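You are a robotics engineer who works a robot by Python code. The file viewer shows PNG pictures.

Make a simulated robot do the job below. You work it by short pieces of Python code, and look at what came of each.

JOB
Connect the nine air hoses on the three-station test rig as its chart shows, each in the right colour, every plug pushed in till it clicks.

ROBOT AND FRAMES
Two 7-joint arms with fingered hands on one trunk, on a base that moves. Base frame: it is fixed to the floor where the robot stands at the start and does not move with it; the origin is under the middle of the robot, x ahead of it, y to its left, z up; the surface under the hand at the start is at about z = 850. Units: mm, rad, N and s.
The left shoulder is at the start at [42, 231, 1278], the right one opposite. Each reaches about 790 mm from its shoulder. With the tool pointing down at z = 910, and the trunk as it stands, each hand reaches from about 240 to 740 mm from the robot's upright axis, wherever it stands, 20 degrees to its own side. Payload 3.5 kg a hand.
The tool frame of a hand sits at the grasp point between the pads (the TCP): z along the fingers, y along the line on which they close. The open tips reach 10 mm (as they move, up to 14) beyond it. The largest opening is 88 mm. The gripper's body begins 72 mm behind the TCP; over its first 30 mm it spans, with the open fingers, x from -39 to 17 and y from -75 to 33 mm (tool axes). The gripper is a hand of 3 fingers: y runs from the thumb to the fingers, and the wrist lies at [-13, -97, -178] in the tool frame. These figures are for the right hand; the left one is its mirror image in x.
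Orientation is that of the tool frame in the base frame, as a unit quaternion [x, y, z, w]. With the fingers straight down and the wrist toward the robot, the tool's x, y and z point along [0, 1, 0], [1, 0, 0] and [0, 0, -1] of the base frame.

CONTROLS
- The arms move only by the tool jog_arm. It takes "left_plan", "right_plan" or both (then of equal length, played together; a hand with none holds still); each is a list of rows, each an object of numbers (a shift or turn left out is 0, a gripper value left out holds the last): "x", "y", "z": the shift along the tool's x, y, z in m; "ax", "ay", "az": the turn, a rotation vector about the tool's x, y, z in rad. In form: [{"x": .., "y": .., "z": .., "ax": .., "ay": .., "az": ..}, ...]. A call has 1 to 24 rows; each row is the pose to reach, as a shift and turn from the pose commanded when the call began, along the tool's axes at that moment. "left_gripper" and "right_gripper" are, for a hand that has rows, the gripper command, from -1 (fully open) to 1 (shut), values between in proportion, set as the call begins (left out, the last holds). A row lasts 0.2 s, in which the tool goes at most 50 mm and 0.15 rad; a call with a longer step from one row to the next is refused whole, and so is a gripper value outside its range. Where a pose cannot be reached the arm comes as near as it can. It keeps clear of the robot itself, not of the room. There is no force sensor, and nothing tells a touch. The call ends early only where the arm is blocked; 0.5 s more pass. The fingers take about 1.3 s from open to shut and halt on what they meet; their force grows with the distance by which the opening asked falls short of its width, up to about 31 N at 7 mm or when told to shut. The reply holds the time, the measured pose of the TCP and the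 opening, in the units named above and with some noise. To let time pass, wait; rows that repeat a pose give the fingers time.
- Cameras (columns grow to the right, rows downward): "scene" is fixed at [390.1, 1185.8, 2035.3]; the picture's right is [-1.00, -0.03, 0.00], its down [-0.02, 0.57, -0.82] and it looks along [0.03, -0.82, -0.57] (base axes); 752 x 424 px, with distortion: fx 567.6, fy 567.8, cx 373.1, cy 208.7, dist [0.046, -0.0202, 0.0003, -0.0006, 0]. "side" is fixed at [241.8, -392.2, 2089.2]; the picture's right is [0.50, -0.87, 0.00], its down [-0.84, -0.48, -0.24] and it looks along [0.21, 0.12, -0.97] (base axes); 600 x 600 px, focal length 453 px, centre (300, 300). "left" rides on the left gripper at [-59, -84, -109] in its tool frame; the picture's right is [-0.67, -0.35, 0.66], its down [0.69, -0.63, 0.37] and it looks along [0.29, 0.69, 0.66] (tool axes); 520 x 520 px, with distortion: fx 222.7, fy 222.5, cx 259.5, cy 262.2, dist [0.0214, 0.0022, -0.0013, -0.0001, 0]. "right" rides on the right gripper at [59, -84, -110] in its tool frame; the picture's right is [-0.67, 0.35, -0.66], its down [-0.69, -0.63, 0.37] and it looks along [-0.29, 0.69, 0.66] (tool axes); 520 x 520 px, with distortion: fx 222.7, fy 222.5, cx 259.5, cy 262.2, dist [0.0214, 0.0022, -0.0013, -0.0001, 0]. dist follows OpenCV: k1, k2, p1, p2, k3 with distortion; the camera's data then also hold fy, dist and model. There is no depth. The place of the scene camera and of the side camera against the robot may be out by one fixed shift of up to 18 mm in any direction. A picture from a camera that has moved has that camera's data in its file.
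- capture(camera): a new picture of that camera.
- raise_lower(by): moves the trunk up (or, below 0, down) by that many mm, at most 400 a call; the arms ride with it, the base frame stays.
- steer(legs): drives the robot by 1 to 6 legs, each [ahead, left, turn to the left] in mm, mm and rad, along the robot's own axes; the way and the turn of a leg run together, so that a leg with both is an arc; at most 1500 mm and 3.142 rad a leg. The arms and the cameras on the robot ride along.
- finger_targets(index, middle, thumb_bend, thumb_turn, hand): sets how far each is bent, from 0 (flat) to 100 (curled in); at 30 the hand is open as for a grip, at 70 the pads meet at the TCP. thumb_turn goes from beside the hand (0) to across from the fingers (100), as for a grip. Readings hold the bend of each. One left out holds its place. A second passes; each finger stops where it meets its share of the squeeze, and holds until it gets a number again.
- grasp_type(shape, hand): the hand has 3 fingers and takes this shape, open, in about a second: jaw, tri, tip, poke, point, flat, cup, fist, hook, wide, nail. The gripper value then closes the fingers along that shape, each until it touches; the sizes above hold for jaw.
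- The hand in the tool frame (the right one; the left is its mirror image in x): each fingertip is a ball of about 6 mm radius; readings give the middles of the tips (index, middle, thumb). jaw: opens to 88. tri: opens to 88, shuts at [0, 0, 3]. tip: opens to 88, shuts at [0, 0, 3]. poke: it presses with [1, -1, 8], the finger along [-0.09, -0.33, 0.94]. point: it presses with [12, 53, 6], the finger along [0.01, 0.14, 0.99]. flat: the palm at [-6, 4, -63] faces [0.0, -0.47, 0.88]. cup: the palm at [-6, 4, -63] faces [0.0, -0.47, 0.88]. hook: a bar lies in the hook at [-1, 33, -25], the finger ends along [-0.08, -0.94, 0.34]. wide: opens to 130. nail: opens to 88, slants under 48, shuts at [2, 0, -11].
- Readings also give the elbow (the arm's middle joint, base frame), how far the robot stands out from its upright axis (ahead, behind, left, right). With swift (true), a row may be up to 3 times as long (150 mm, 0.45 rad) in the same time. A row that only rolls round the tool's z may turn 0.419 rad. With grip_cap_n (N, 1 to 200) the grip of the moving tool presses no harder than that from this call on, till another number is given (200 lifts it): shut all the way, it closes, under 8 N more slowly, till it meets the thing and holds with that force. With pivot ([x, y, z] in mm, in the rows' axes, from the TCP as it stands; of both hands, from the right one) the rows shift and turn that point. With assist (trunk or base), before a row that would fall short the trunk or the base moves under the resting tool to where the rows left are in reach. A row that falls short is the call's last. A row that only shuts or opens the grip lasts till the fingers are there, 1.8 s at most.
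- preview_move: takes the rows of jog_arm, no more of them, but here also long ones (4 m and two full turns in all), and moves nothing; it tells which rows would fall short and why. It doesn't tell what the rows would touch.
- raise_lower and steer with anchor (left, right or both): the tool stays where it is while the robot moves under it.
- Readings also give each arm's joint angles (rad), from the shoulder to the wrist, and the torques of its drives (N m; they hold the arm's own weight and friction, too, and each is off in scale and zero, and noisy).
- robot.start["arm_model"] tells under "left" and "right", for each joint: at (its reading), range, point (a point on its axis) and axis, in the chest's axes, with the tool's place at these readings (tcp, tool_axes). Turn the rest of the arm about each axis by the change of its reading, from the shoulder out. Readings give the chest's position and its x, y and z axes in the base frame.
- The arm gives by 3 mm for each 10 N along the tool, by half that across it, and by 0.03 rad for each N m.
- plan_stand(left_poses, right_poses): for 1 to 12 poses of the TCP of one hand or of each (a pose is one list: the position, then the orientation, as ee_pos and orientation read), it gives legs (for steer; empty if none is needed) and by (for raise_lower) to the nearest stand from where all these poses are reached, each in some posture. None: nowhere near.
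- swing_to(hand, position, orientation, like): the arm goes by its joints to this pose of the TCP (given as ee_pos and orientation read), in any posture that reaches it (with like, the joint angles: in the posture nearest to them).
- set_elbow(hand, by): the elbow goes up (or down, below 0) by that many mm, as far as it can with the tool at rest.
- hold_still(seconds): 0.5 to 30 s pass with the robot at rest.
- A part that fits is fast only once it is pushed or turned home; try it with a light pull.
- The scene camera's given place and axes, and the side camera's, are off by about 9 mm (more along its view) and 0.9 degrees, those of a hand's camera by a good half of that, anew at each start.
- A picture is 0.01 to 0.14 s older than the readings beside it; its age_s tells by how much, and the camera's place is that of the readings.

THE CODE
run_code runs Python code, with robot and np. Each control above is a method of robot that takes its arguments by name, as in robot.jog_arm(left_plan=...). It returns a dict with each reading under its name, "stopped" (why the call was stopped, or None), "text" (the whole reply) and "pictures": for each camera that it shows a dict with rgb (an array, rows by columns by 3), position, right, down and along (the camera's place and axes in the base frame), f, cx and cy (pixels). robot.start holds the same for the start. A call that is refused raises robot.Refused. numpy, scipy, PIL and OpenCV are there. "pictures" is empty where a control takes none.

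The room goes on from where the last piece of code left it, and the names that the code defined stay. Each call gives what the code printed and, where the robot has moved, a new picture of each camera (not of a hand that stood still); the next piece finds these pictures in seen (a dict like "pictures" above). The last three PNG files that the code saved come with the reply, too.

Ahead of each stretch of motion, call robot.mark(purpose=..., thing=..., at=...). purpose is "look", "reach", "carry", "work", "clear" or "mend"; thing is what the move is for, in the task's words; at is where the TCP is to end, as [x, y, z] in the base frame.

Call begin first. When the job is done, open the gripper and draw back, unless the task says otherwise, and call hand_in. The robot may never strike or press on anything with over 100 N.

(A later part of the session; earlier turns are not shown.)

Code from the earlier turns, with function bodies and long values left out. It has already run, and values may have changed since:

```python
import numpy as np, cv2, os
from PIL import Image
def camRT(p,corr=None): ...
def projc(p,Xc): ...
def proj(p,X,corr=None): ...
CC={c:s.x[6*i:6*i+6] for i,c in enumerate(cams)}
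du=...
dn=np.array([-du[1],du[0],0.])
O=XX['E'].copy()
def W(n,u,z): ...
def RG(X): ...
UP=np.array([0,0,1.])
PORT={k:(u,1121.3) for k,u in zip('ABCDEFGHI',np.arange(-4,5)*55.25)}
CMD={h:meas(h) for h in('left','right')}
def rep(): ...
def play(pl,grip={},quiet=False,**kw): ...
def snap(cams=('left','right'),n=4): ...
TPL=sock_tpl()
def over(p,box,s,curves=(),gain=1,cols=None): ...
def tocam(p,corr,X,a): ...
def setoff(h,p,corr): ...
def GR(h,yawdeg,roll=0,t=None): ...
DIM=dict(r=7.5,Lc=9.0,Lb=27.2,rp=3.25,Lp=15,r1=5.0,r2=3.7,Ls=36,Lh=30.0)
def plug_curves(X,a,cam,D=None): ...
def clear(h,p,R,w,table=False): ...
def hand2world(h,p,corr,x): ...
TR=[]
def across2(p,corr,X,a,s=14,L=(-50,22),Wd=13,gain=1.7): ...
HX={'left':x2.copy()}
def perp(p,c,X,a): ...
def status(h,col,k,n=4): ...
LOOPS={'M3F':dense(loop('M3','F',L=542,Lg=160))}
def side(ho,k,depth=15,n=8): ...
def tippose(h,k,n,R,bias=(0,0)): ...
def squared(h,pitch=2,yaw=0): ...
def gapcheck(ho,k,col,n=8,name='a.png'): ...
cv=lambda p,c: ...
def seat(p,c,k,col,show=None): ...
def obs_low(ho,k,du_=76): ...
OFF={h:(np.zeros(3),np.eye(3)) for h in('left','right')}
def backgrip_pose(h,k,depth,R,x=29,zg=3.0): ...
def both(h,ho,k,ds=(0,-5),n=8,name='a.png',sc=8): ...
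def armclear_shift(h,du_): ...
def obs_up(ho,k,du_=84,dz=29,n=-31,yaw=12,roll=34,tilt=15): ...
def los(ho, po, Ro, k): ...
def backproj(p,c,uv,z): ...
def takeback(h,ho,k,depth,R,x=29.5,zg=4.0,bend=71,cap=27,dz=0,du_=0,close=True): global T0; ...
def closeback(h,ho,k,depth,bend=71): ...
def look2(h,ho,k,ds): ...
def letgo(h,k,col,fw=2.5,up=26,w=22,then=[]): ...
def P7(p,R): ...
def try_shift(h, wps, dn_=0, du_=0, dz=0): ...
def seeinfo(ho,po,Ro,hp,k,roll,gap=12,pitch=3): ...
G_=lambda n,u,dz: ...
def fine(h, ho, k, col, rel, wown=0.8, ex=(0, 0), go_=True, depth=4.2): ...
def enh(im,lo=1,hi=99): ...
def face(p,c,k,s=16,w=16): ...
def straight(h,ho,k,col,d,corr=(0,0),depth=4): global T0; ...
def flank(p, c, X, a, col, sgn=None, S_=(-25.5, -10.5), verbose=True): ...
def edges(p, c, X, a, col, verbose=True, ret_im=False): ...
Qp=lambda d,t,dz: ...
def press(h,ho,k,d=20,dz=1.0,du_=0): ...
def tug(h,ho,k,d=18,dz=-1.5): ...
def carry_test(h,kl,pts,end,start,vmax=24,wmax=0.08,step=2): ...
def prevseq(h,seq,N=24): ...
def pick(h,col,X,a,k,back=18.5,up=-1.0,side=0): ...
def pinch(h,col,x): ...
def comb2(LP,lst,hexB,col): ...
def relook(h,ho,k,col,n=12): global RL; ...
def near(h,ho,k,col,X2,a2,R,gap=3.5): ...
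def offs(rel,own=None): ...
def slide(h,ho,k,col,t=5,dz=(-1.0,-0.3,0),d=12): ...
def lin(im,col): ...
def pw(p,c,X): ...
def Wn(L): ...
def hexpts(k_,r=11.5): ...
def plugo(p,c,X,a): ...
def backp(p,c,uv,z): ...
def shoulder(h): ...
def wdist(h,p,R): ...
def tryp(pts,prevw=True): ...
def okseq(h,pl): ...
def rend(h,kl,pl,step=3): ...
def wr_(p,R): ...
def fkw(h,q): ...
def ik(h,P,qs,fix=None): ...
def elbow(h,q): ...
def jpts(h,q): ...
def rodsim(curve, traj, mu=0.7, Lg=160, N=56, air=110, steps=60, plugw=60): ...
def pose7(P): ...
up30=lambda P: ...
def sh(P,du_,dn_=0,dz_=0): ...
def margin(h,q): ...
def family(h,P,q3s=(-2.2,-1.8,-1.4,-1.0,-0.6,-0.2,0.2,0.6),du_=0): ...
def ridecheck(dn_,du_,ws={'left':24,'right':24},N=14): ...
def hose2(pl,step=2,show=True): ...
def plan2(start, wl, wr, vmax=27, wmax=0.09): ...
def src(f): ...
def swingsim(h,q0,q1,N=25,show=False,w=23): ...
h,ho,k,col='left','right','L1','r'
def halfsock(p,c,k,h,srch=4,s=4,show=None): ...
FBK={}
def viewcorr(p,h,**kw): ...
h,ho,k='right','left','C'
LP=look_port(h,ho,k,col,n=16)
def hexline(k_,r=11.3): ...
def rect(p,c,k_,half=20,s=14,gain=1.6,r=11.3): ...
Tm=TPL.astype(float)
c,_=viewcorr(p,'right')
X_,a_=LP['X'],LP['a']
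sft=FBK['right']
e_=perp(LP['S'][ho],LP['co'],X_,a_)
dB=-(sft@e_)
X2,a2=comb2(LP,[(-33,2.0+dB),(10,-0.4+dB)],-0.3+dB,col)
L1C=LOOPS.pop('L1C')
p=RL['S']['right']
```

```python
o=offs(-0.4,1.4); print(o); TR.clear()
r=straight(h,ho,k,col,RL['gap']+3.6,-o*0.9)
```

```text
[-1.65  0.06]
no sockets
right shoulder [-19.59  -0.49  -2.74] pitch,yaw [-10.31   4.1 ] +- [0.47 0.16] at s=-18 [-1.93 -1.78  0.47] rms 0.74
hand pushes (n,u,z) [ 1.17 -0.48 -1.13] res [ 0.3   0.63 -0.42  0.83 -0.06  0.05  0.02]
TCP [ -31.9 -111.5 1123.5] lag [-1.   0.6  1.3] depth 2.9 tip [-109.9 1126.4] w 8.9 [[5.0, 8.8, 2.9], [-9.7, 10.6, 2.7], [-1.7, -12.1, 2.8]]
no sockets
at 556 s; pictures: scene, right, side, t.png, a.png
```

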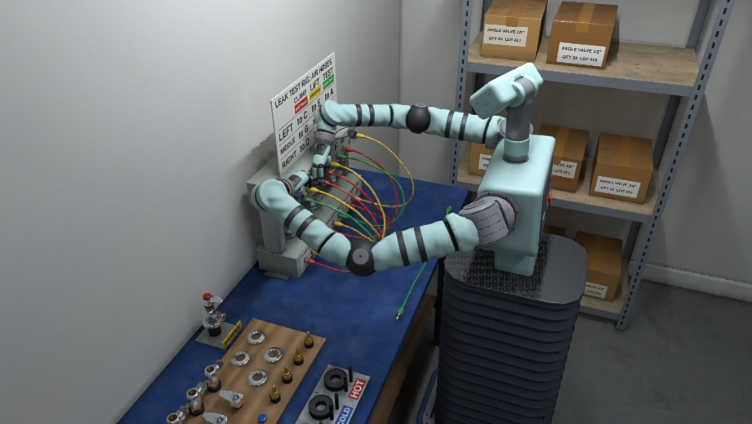

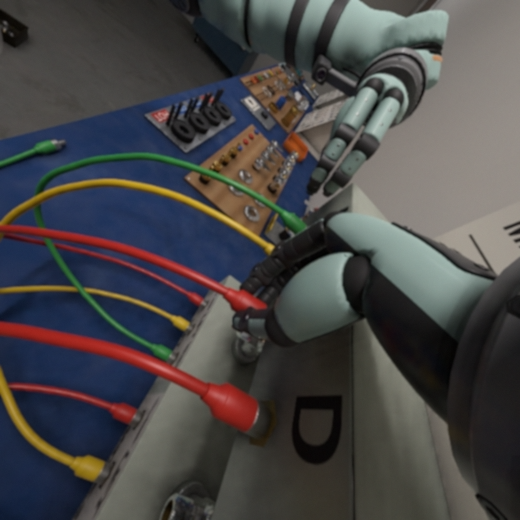

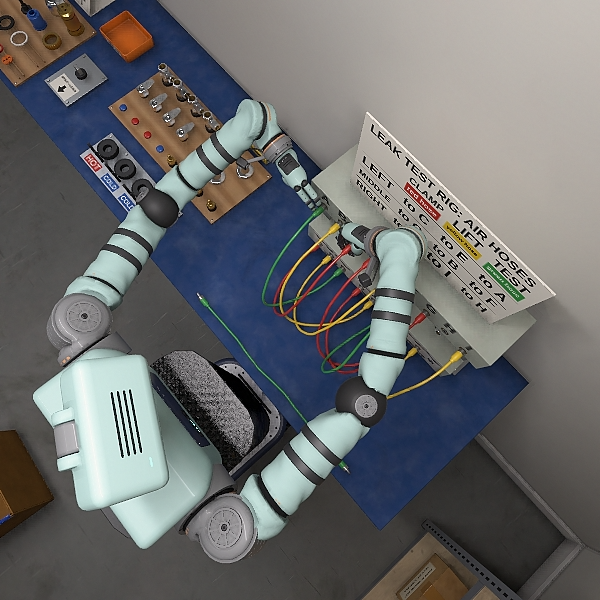

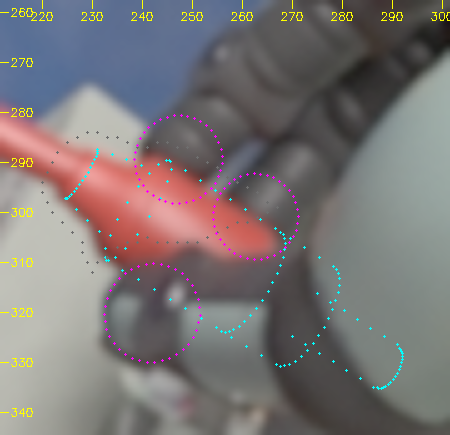

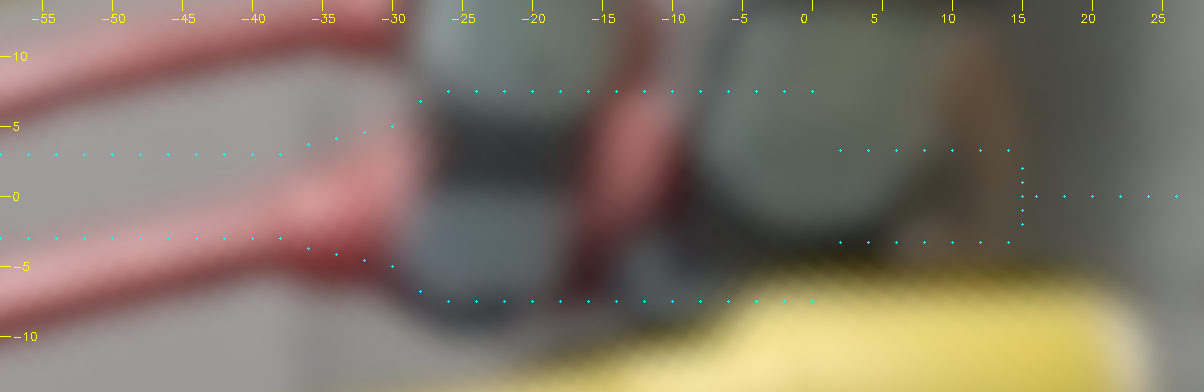

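```python
R=OFF[h][1]@CMD[h][1]; o_=tippose(h,k,3.3,R)[0]-CMD[h][0]; print(RG(O+o_).round(2),RG(O+OFF[h][0]).round(2)); OFF[h]=(0.7*o_+0.3*OFF[h][0],OFF[h][1])
d_=slide(h,ho,k,col,t=10,dz=(-0.7,0,0.3)); print(d_); side(ho,k,9)
```

```text
[-1.07 -2.69 -0.78] [-0.77 -2.83 -0.12]
[(5.8, 'beam', 'f'), (22.4, 'plugB', 'f'), (24.7, 'plugD', 't')] [ 2.5 -0.2  1. ]
no sockets
right shoulder [-17.52  -0.73   0.35] pitch,yaw [-0.96  3.56] +- [0.42 0.17] at s=-18 [ 0.44 -1.85  0.65] rms 0.62
hand pushes (n,u,z) [8.23 1.31 0.94] res [-0.43 -0.14  0.63  0.62 -0.14 -0.03  0.02]
TCP [ -26.2 -111.9 1123.7] lag [-3.4  0.1  0.2] depth 6.4 tip [-110.1 1126.8] w 8.8 [[5.6, 8.9, 2.9], [-9.1, 11.2, 3.0], [0.0, -12.1, 2.4]]
6.357042660517038
no sockets
at 557 s; pictures: scene, right, side, t.png, a.png
```

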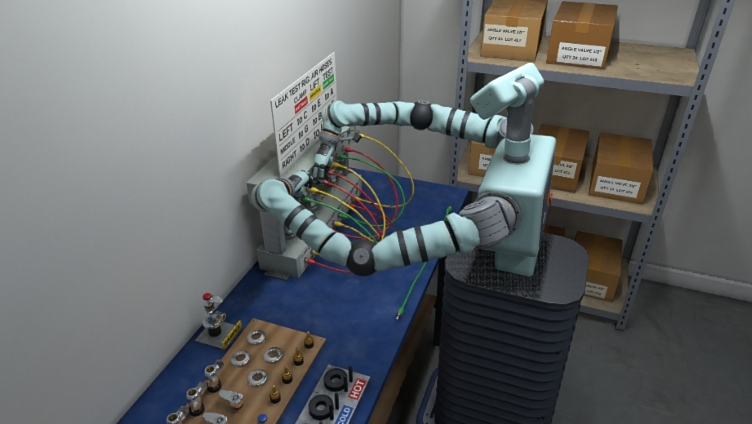

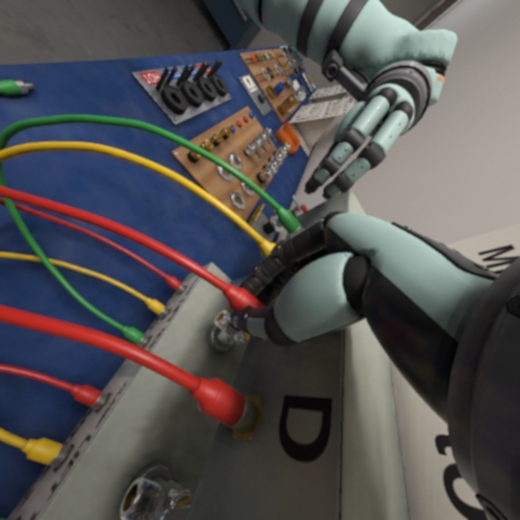

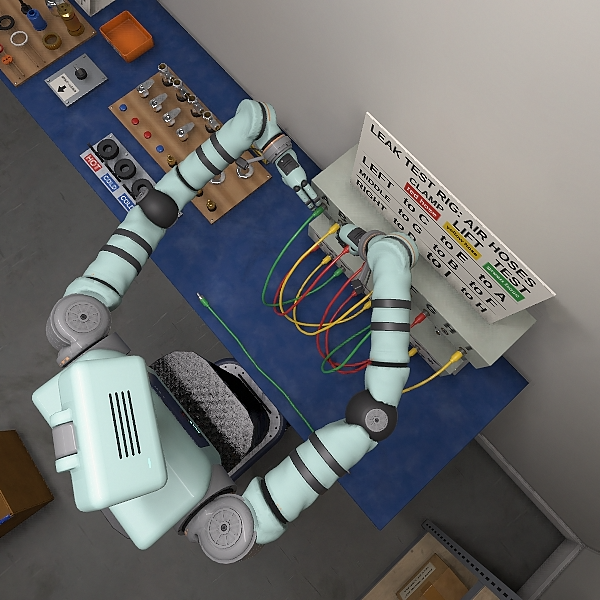

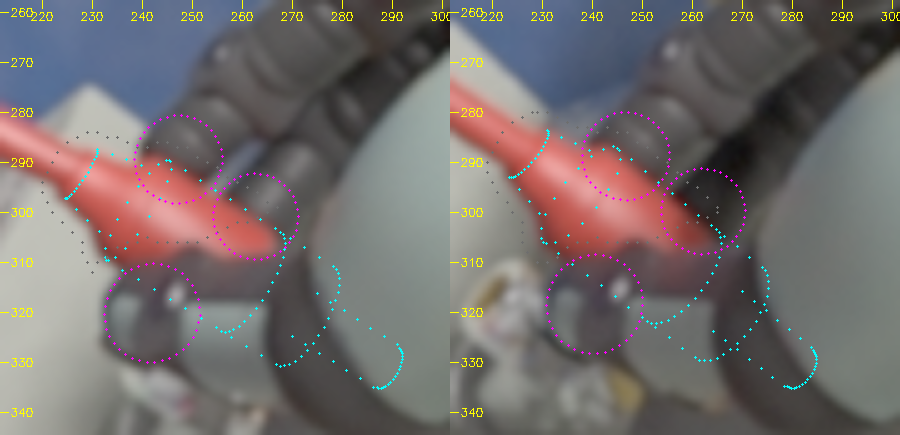

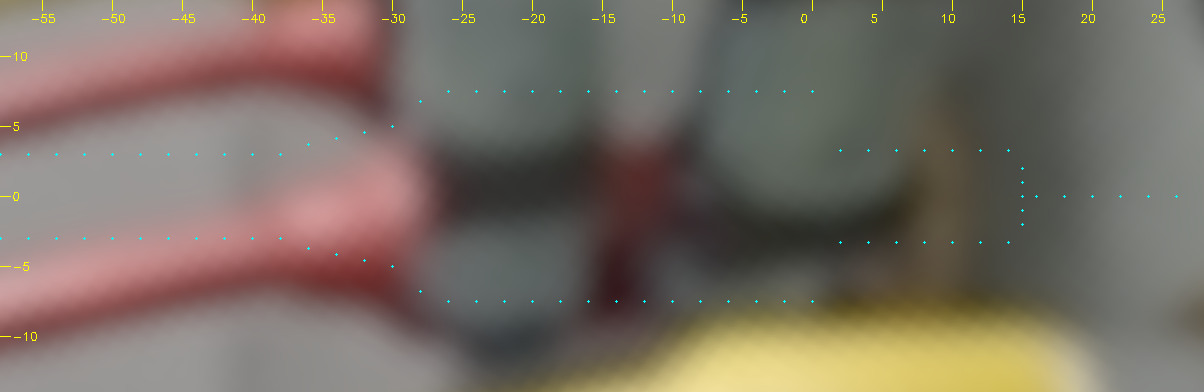

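```python
S=snap(('left','right'),12)
for kk,cc in(('A','g'),('B','y')): seat(S['left'],CC['left'],kk,cc)
c,_=viewcorr(S['right'],'right'); seat(S['right'],c,'D','r')
A=np.hstack([rect(S['right'],c,'D',gain=2.2,s=12),rect(S['right'],c,'C',gain=2.2,s=12),rect(S['left'],CC['left'],'A',gain=1.6,s=12)])
Image.fromarray(A).save('t.png')
q=S['left']; u0=proj(q,W(-20,*PORT['C'])[None],CC['left'])[0].round().astype(int)
pts=[projc(q,plug_curves(*tocam(q,CC['left'],W(d,*PORT[kk]),dn),np.zeros(3),DIM)) for kk,d in(('B',-0.8),('D',-0.8),('C',-6.5),('E',-0.8))]
Image.fromarray(over(q,(u0[0]-35,u0[1]-35,u0[0]+35,u0[1]+40),14,pts,1.5,[(0,255,255)]*4)).save('b.png')
```

```text
A left shoulder n -0.51 lat [-0.6 -0.9] [-1.1  0.9] dist 183.0 behind 29.0 rms 0.75
B left shoulder n -2.15 lat [-0.7  1.5] [-3.7  2.7] dist 229.0 behind 23.0 rms 0.83
no sockets
D right shoulder n 1.56 lat [-1.8 -2.6] [-0.4  2.9] dist 145.0 behind 42.0 rms 0.86
at 557 s; pictures: t.png, b.png
```

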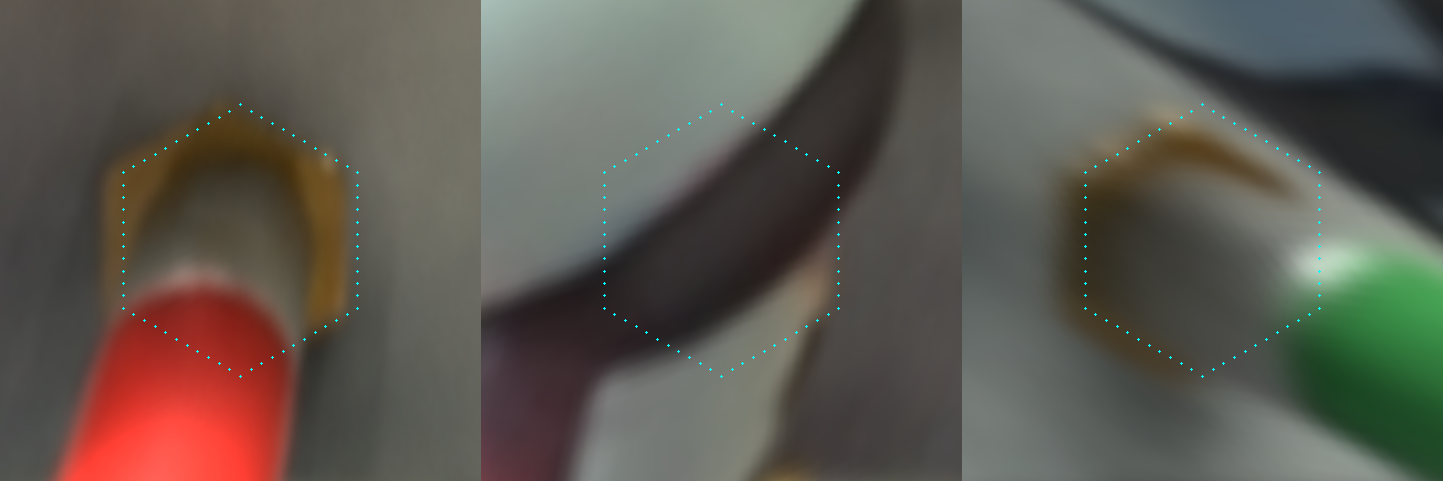

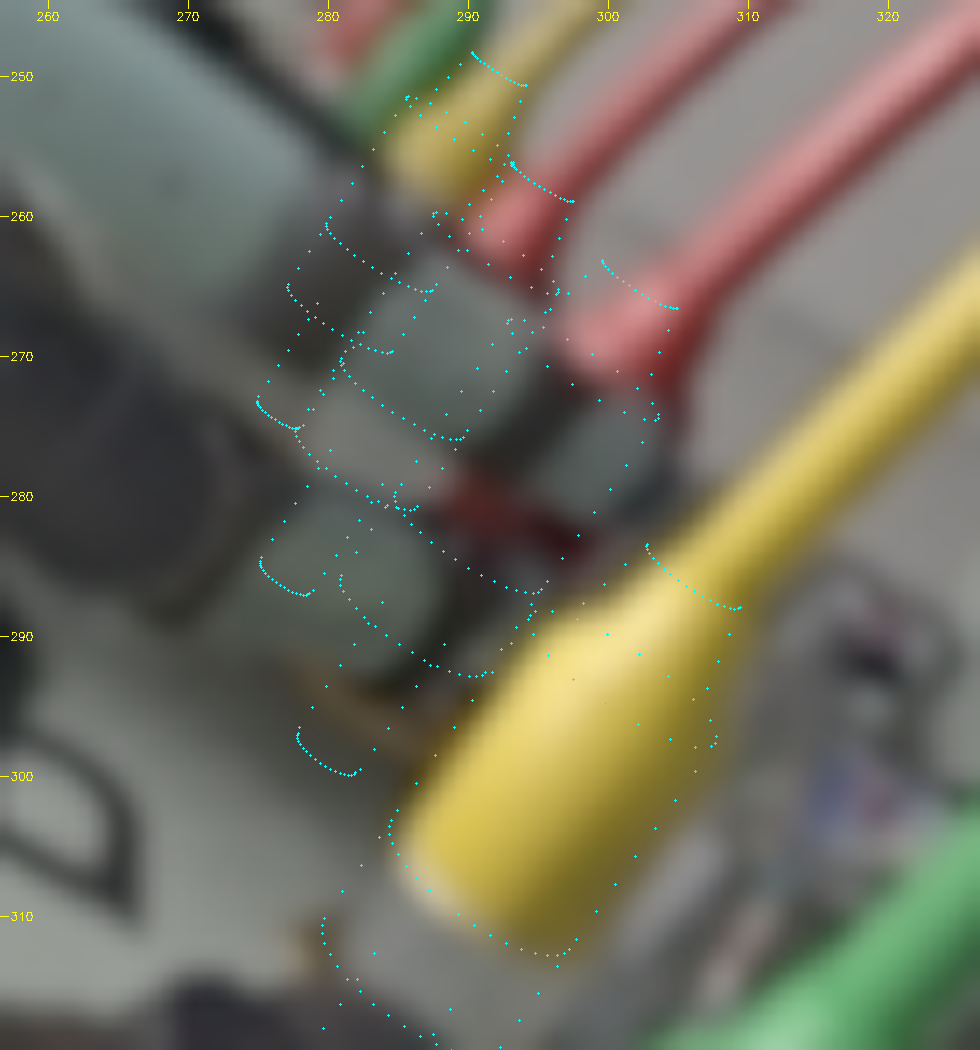

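```python
cp,cR=CMD[h]
play({h:[(cp+1.2*UP,cR),(cp+1.8*UP+1.0*dn,cR),(cp+1.8*UP+1.8*dn,cR)]},quiet=True)
r=status(h,col,k); side(ho,k,9)
```

```text
no sockets
right shoulder [-17.29  -0.77   1.18] pitch,yaw [1.46 3.52] +- [0.43 0.17] at s=-18 [ 0.67 -1.87  0.72] rms 0.63
hand pushes (n,u,z) [8.58 0.41 1.32] res [-0.04  0.03  0.36  0.97 -0.19 -0.01  0.05]
TCP [ -24.5 -111.2 1123. ] lag [-3.5  0.9 -2.3] depth 7.8 tip [-109.3 1124.5] w 8.8 [[5.6, 8.9, 2.9], [-9.1, 11.2, 3.0], [0.0, -12.1, 2.4]]
no sockets
at 558 s; pictures: scene, side, t.png, a.png
```

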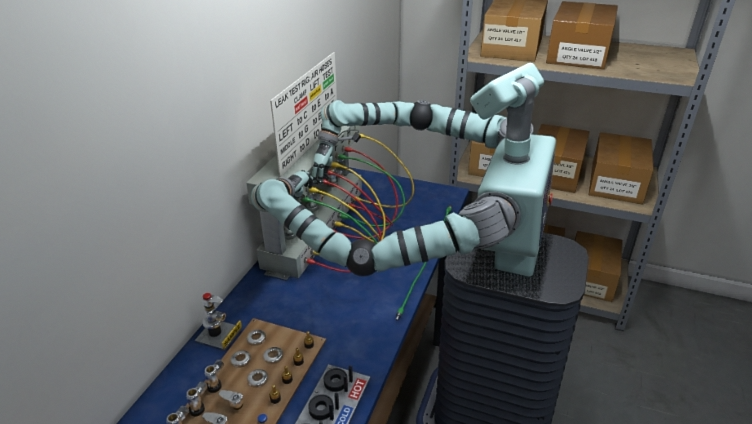

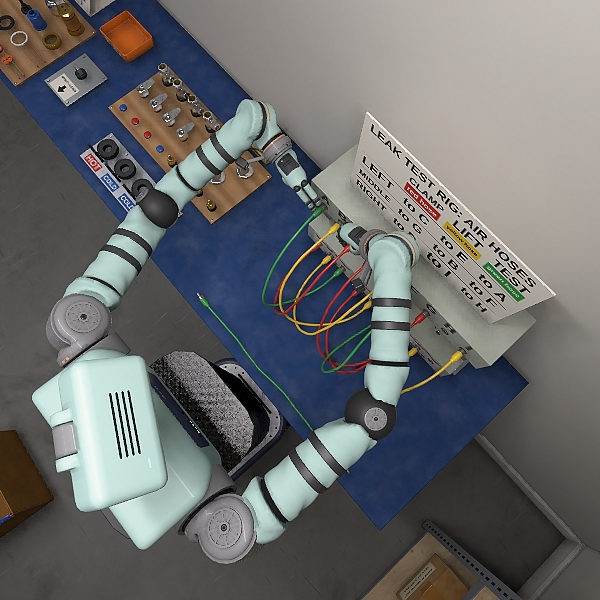

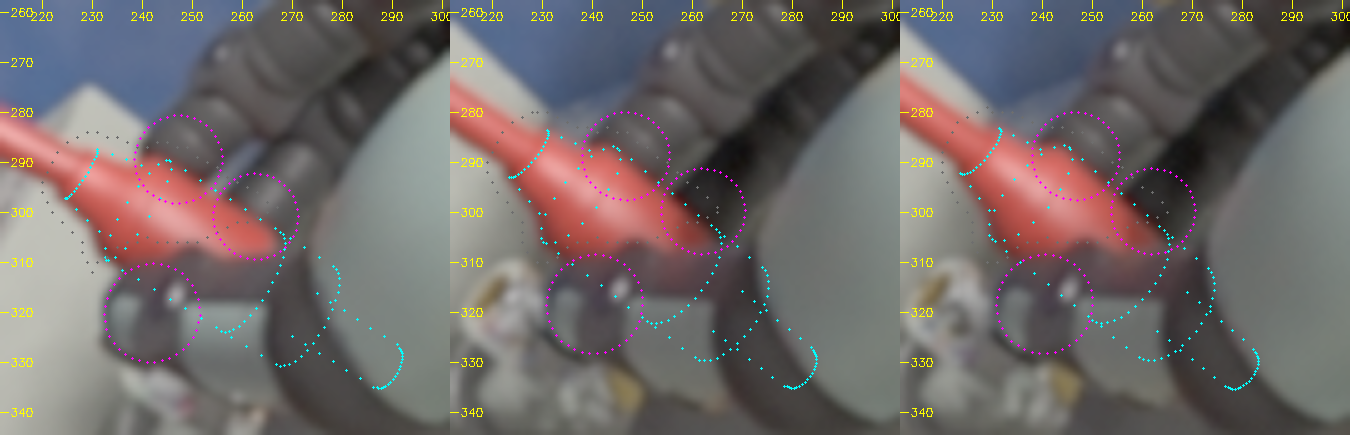

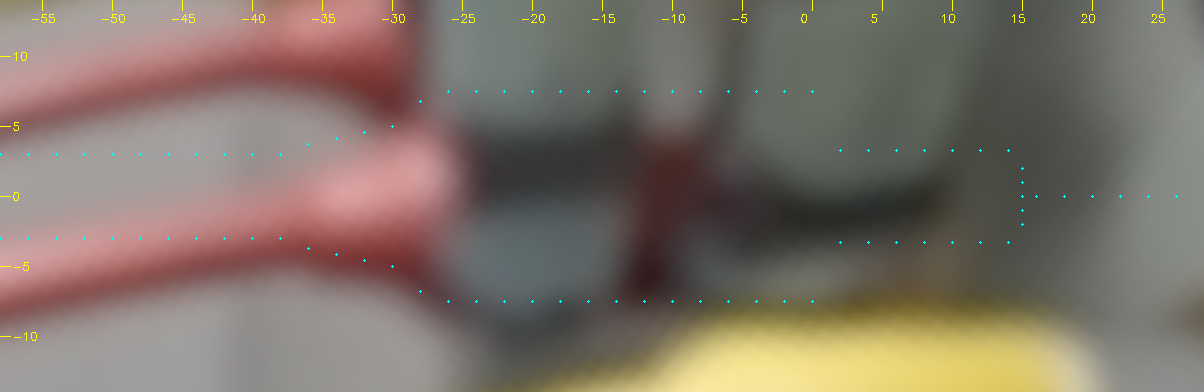

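```python
takeback(h,ho,k,8.5,GR(h,0,0,10),dz=-0.7,x=30)
```

```text
shift [-16.    2.1  -1.8] turn 5.5 [(10.1, 'beam', 'f'), (18.4, 'plugD', 't'), (20.2, 'plugB', 'f')]
no sockets
no sockets
open at [ -38.6 -109.4 1123.1] wanted [ -37.  -110.  1123.6]
hand pushes (n,u,z) [ 0.62  0.05 -2.91] res [-0.53  0.9  -0.05  0.53 -0.01  0.09  0.03]
[[6.6, 8.0, 4.3], [-9.5, 16.3, 3.6], [1.5, -7.4, 3.3]] [66.0, 61.0, 70.0, 100.0] 560.6
no sockets
no sockets
TCP [ -39.2 -108.7 1125.7] lag [-2.2  1.3  2.1] pinch [ -42.6 -109.  1121.3] port [-110.  1122.4]
at 561 s; pictures: scene, right, side, b.png, a.png
```

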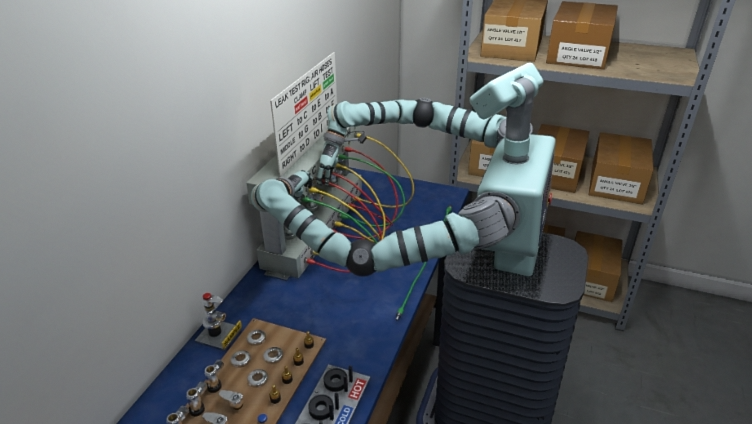

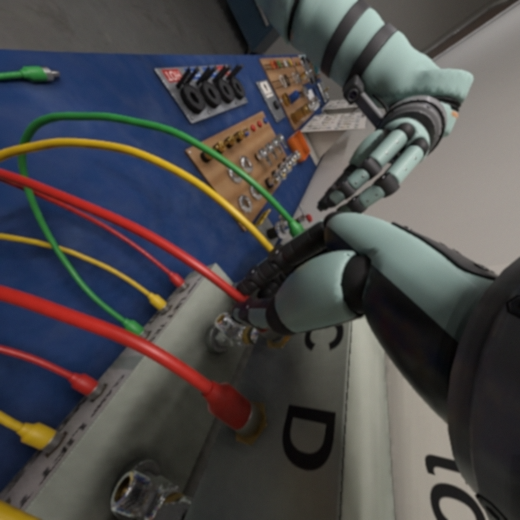

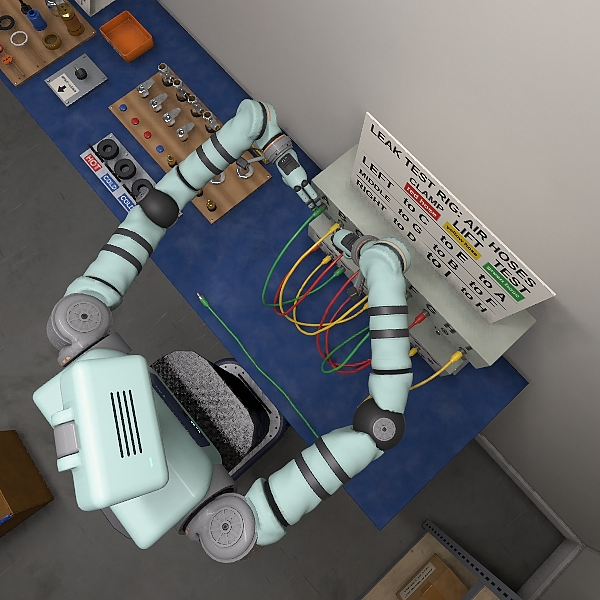

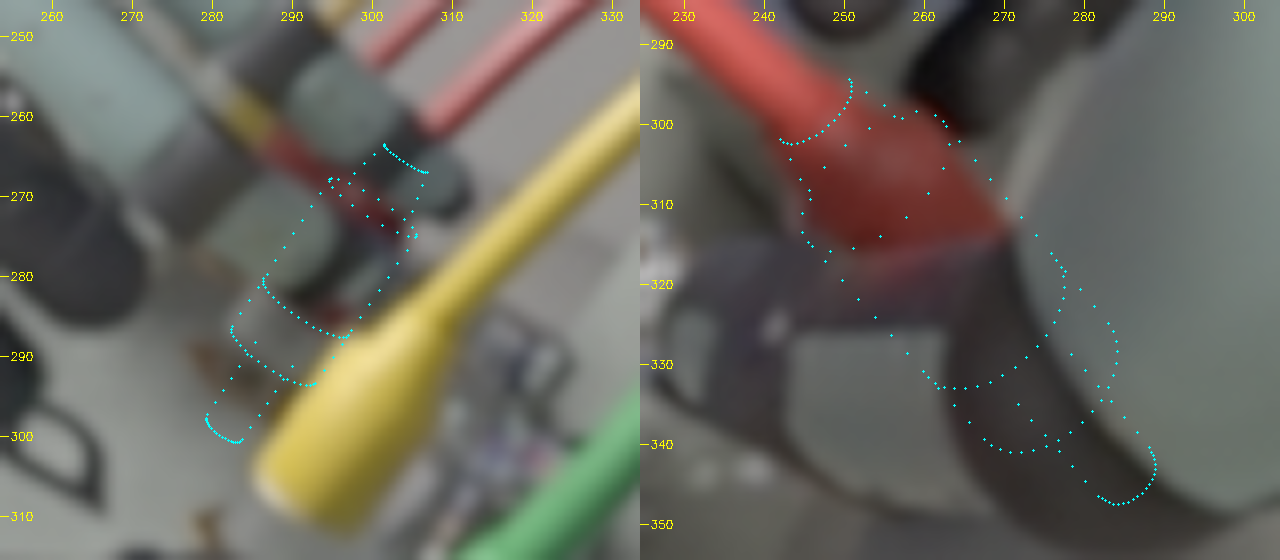

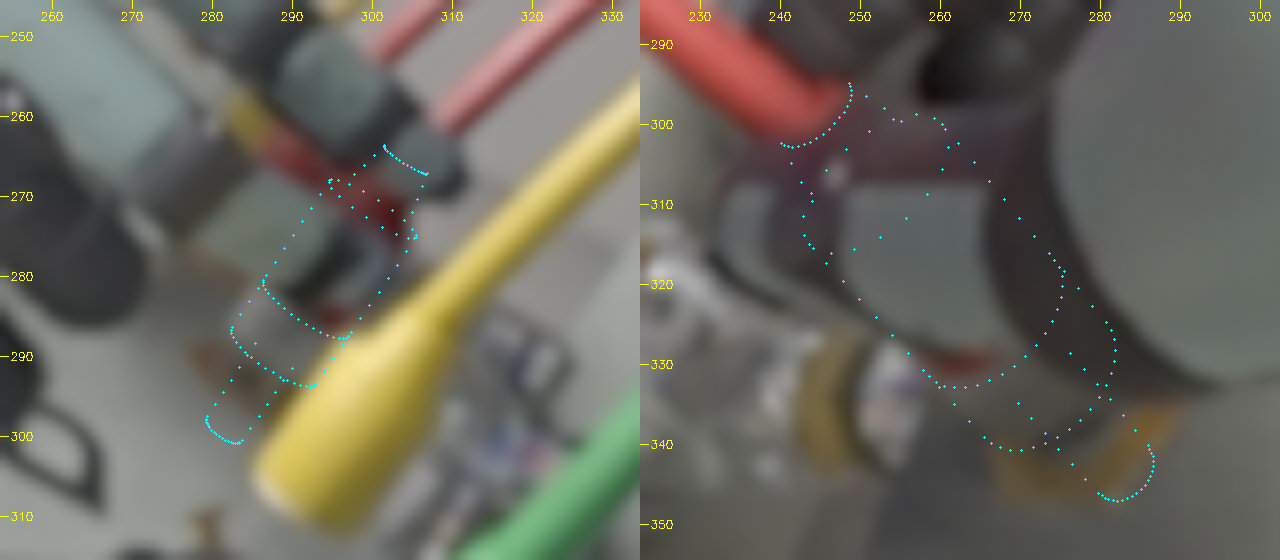

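```python
S,C=press(h,ho,k,d=21,dz=2.0,du_=-0.3)
```

```text
hand pushes (n,u,z) [25.63 -4.78 -0.88] res [ 0.93  0.01 -0.38  1.04 -0.17 -0.02 -0.05]
[[7.8, 8.7, 4.8], [-9.5, 16.3, 3.6], [5.6, -5.1, 2.1]] [64.0, 61.0, 67.0, 100.0] 562.3
no sockets
no sockets
TCP [ -26.6 -108.7 1128.6] lag [-10.6   1.6   3. ] pinch [ -32.7 -110.4 1124.1] port [-110.  1122.4]
at 562 s; pictures: scene, right, left, side, a.png
```

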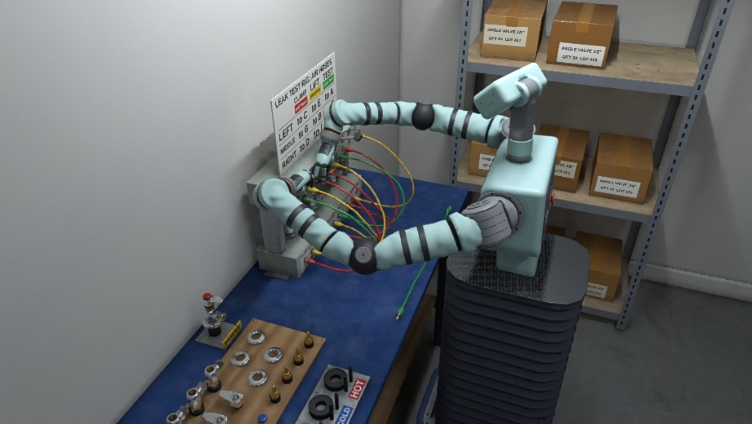

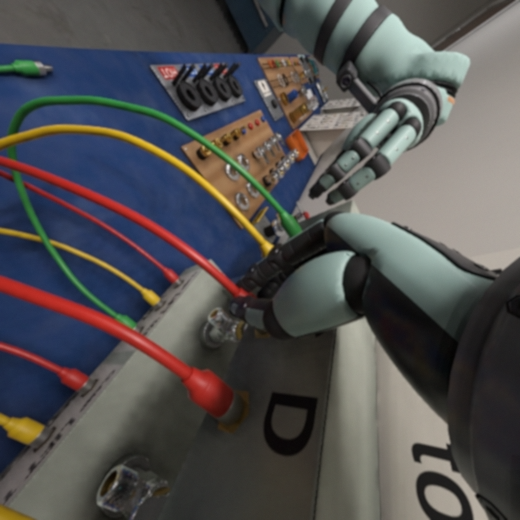

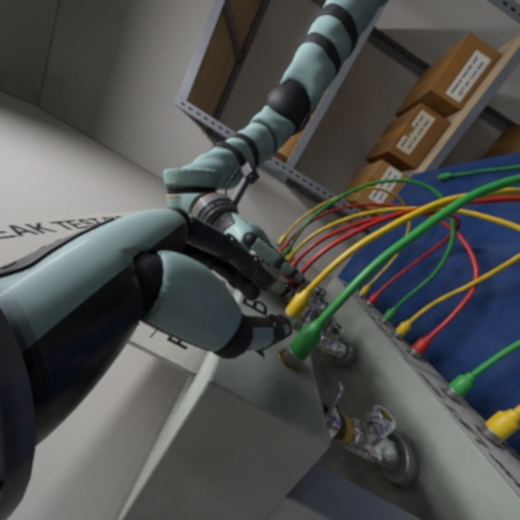

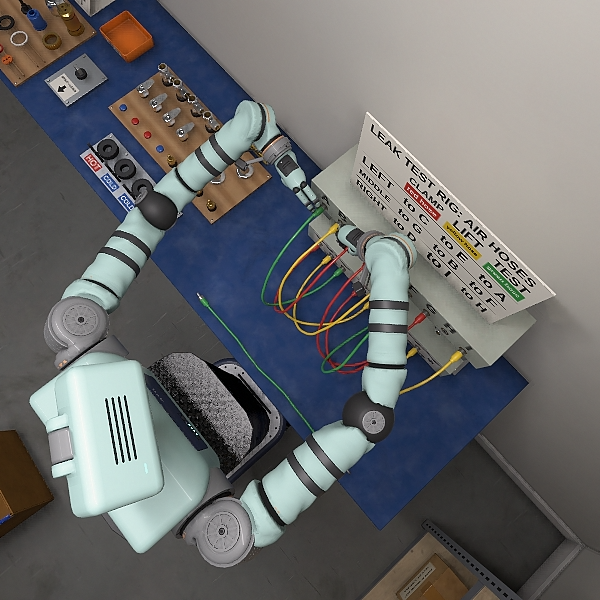

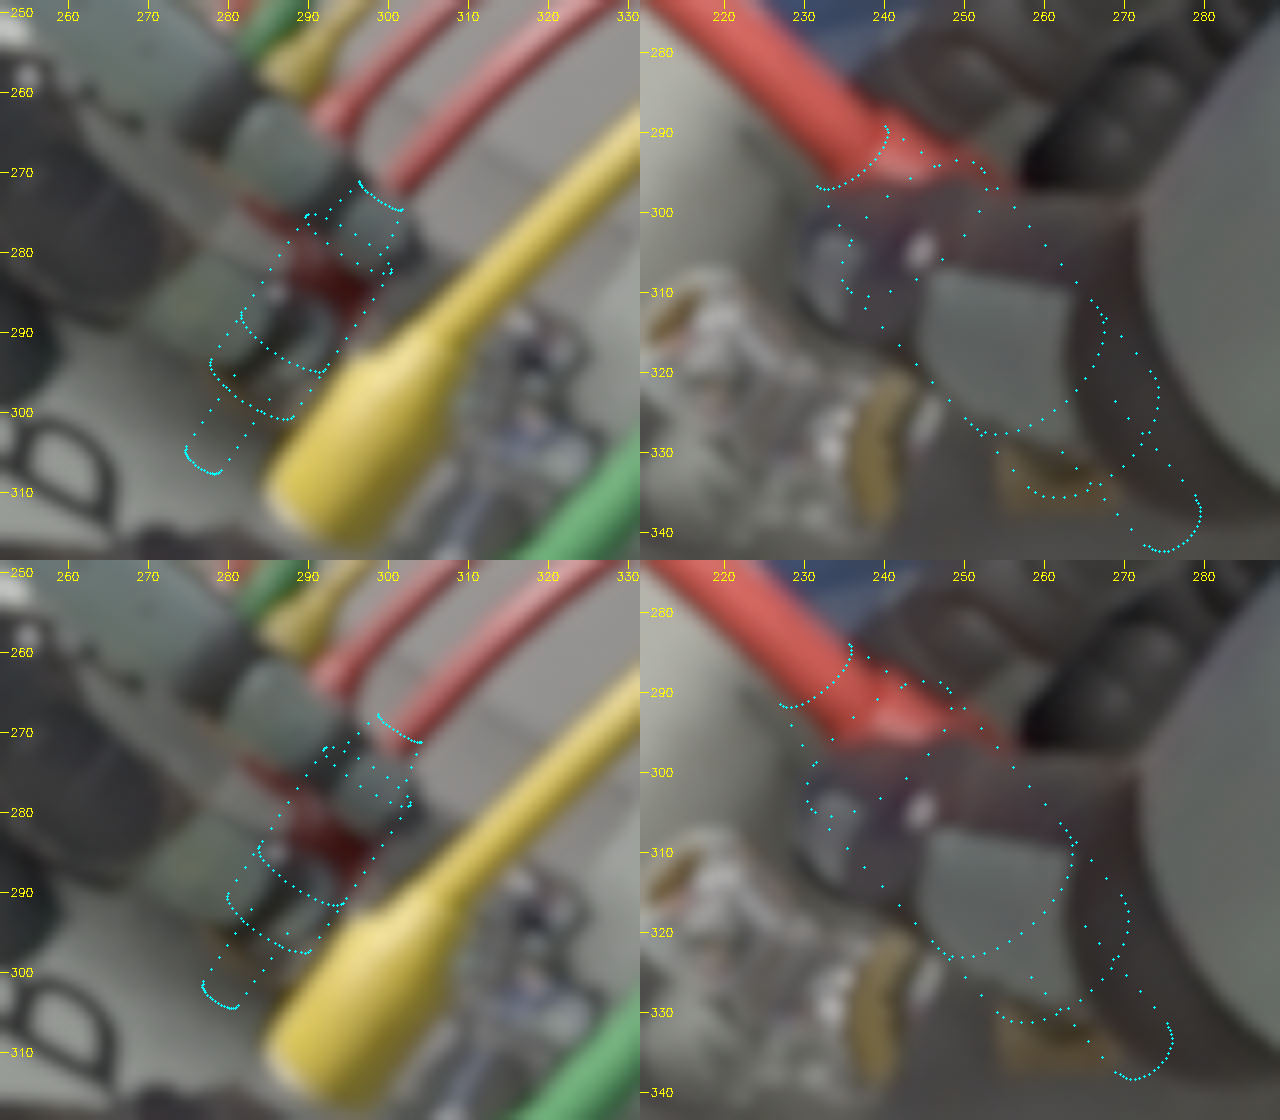

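```python
S,C=tug(h,ho,k,d=18.5,dz=-1.5)
```

```text
hand pushes (n,u,z) [-3.63  2.17 -2.71] res [-0.4   0.71 -0.07  0.38 -0.    0.07  0.05]
[[4.0, 4.4, 4.0], [-9.3, 10.6, 2.9], [0.5, -11.0, 2.6]] [65.0, 66.0, 68.0, 100.0] 563.5
no sockets
no sockets
TCP [ -34.8 -111.7 1125.6] lag [-0.3 -1.4  1.5] pinch [ -36.4 -108.4 1121.9] port [-110.  1122.4]
at 563 s; pictures: scene, right, left, side, a.png
```

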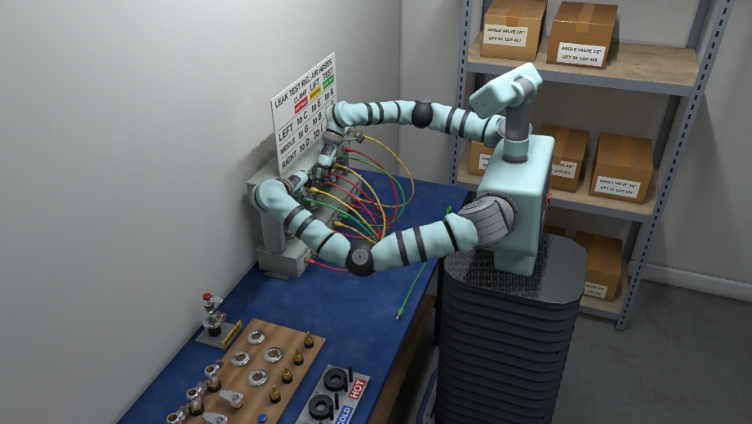

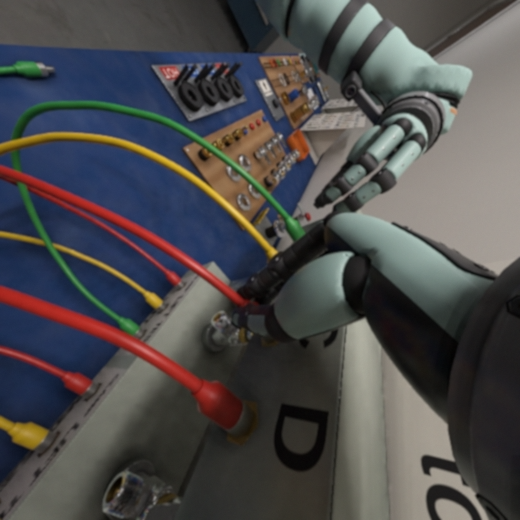

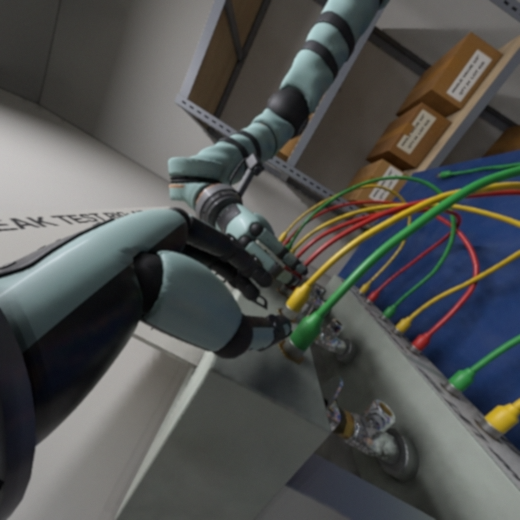

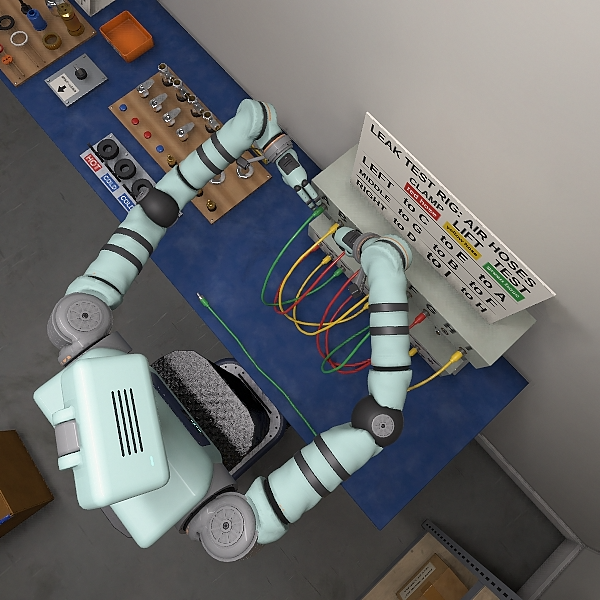

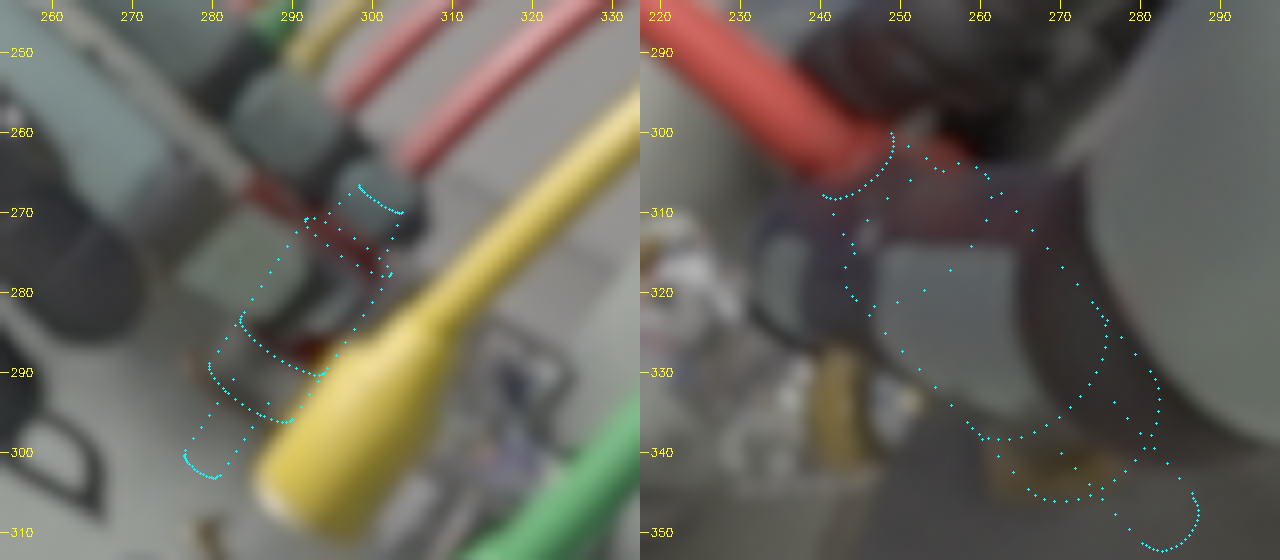

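```python
letgo(h,k,col,w=22); FBK.clear()
q,co=gapcheck(ho,k,col,n=12)
for kk,cc in(('A','g'),('B','y'),('C','r'),('D','r')): seat(q,co,kk,cc)
qr=snap(('right',),8)['right']; seat(qr,CC['right'],'L1','r'); seat(qr,CC['right'],'L2','y')
u0=proj(q,W(-20,*PORT['C'])[None],co)[0].round().astype(int)
pts=[projc(q,plug_curves(*tocam(q,co,W(d,*PORT[kk]),dn),np.zeros(3),DIM)) for kk,d in(('B',-0.8),('D',-0.8),('C',-0.8))]
Image.fromarray(over(q,(u0[0]-35,u0[1]-30,u0[0]+35,u0[1]+35),13,pts,1.5,[(0,255,255)]*4)).save('b.png'); rep()
```

```text
no sockets
A left shoulder n -1.28 lat [-0.2 -0.3] [-0.2  1.4] dist 181.0 behind 29.0 rms 0.76
B left shoulder n -2.56 lat [0.2 1. ] [-1.8  2.3] dist 227.0 behind 23.0 rms 0.81
C left shoulder n -3.66 lat [0.5 2.5] [-4.7  3. ] dist 277.0 behind 18.0 rms 2.59
D left shoulder n 0.83 lat [-0.4 -5.3] [ 5.9 -5.4] dist 328.0 behind 15.0 rms 3.33
L1 right shoulder n -2.38 lat [-0.7  1. ] [-0.3 -2.6] dist 426.0 behind 15.0 rms 2.77
L2 right shoulder n 1.05 lat [-0.4  0.1] [1.4 0.6] dist 407.0 behind 16.0 rms 0.72
left nuz [ -32.1 -233.8 1160.9] err [-1.1  1.2 -1.5] rot(mrad) [-1. -3. -2.] w 22.1 q [1.133, 0.714, -0.298, 1.051, 2.63, -1.829, -0.747] elbow [-297. -448. 1150.]
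right nuz [ -39.5 -108.3 1150.1] err [-1.1 -0.8 -0.2] rot(mrad) [-3.  0.  2.] w 22.4 q [1.672, 0.536, -1.096, 1.086, 2.262, -1.4, -0.365] elbow [-260.  189. 1273.]
clock 564.9 chest [-614.3  -76.2 1218.8]
at 565 s; pictures: scene, right, side, a.png, b.png
```

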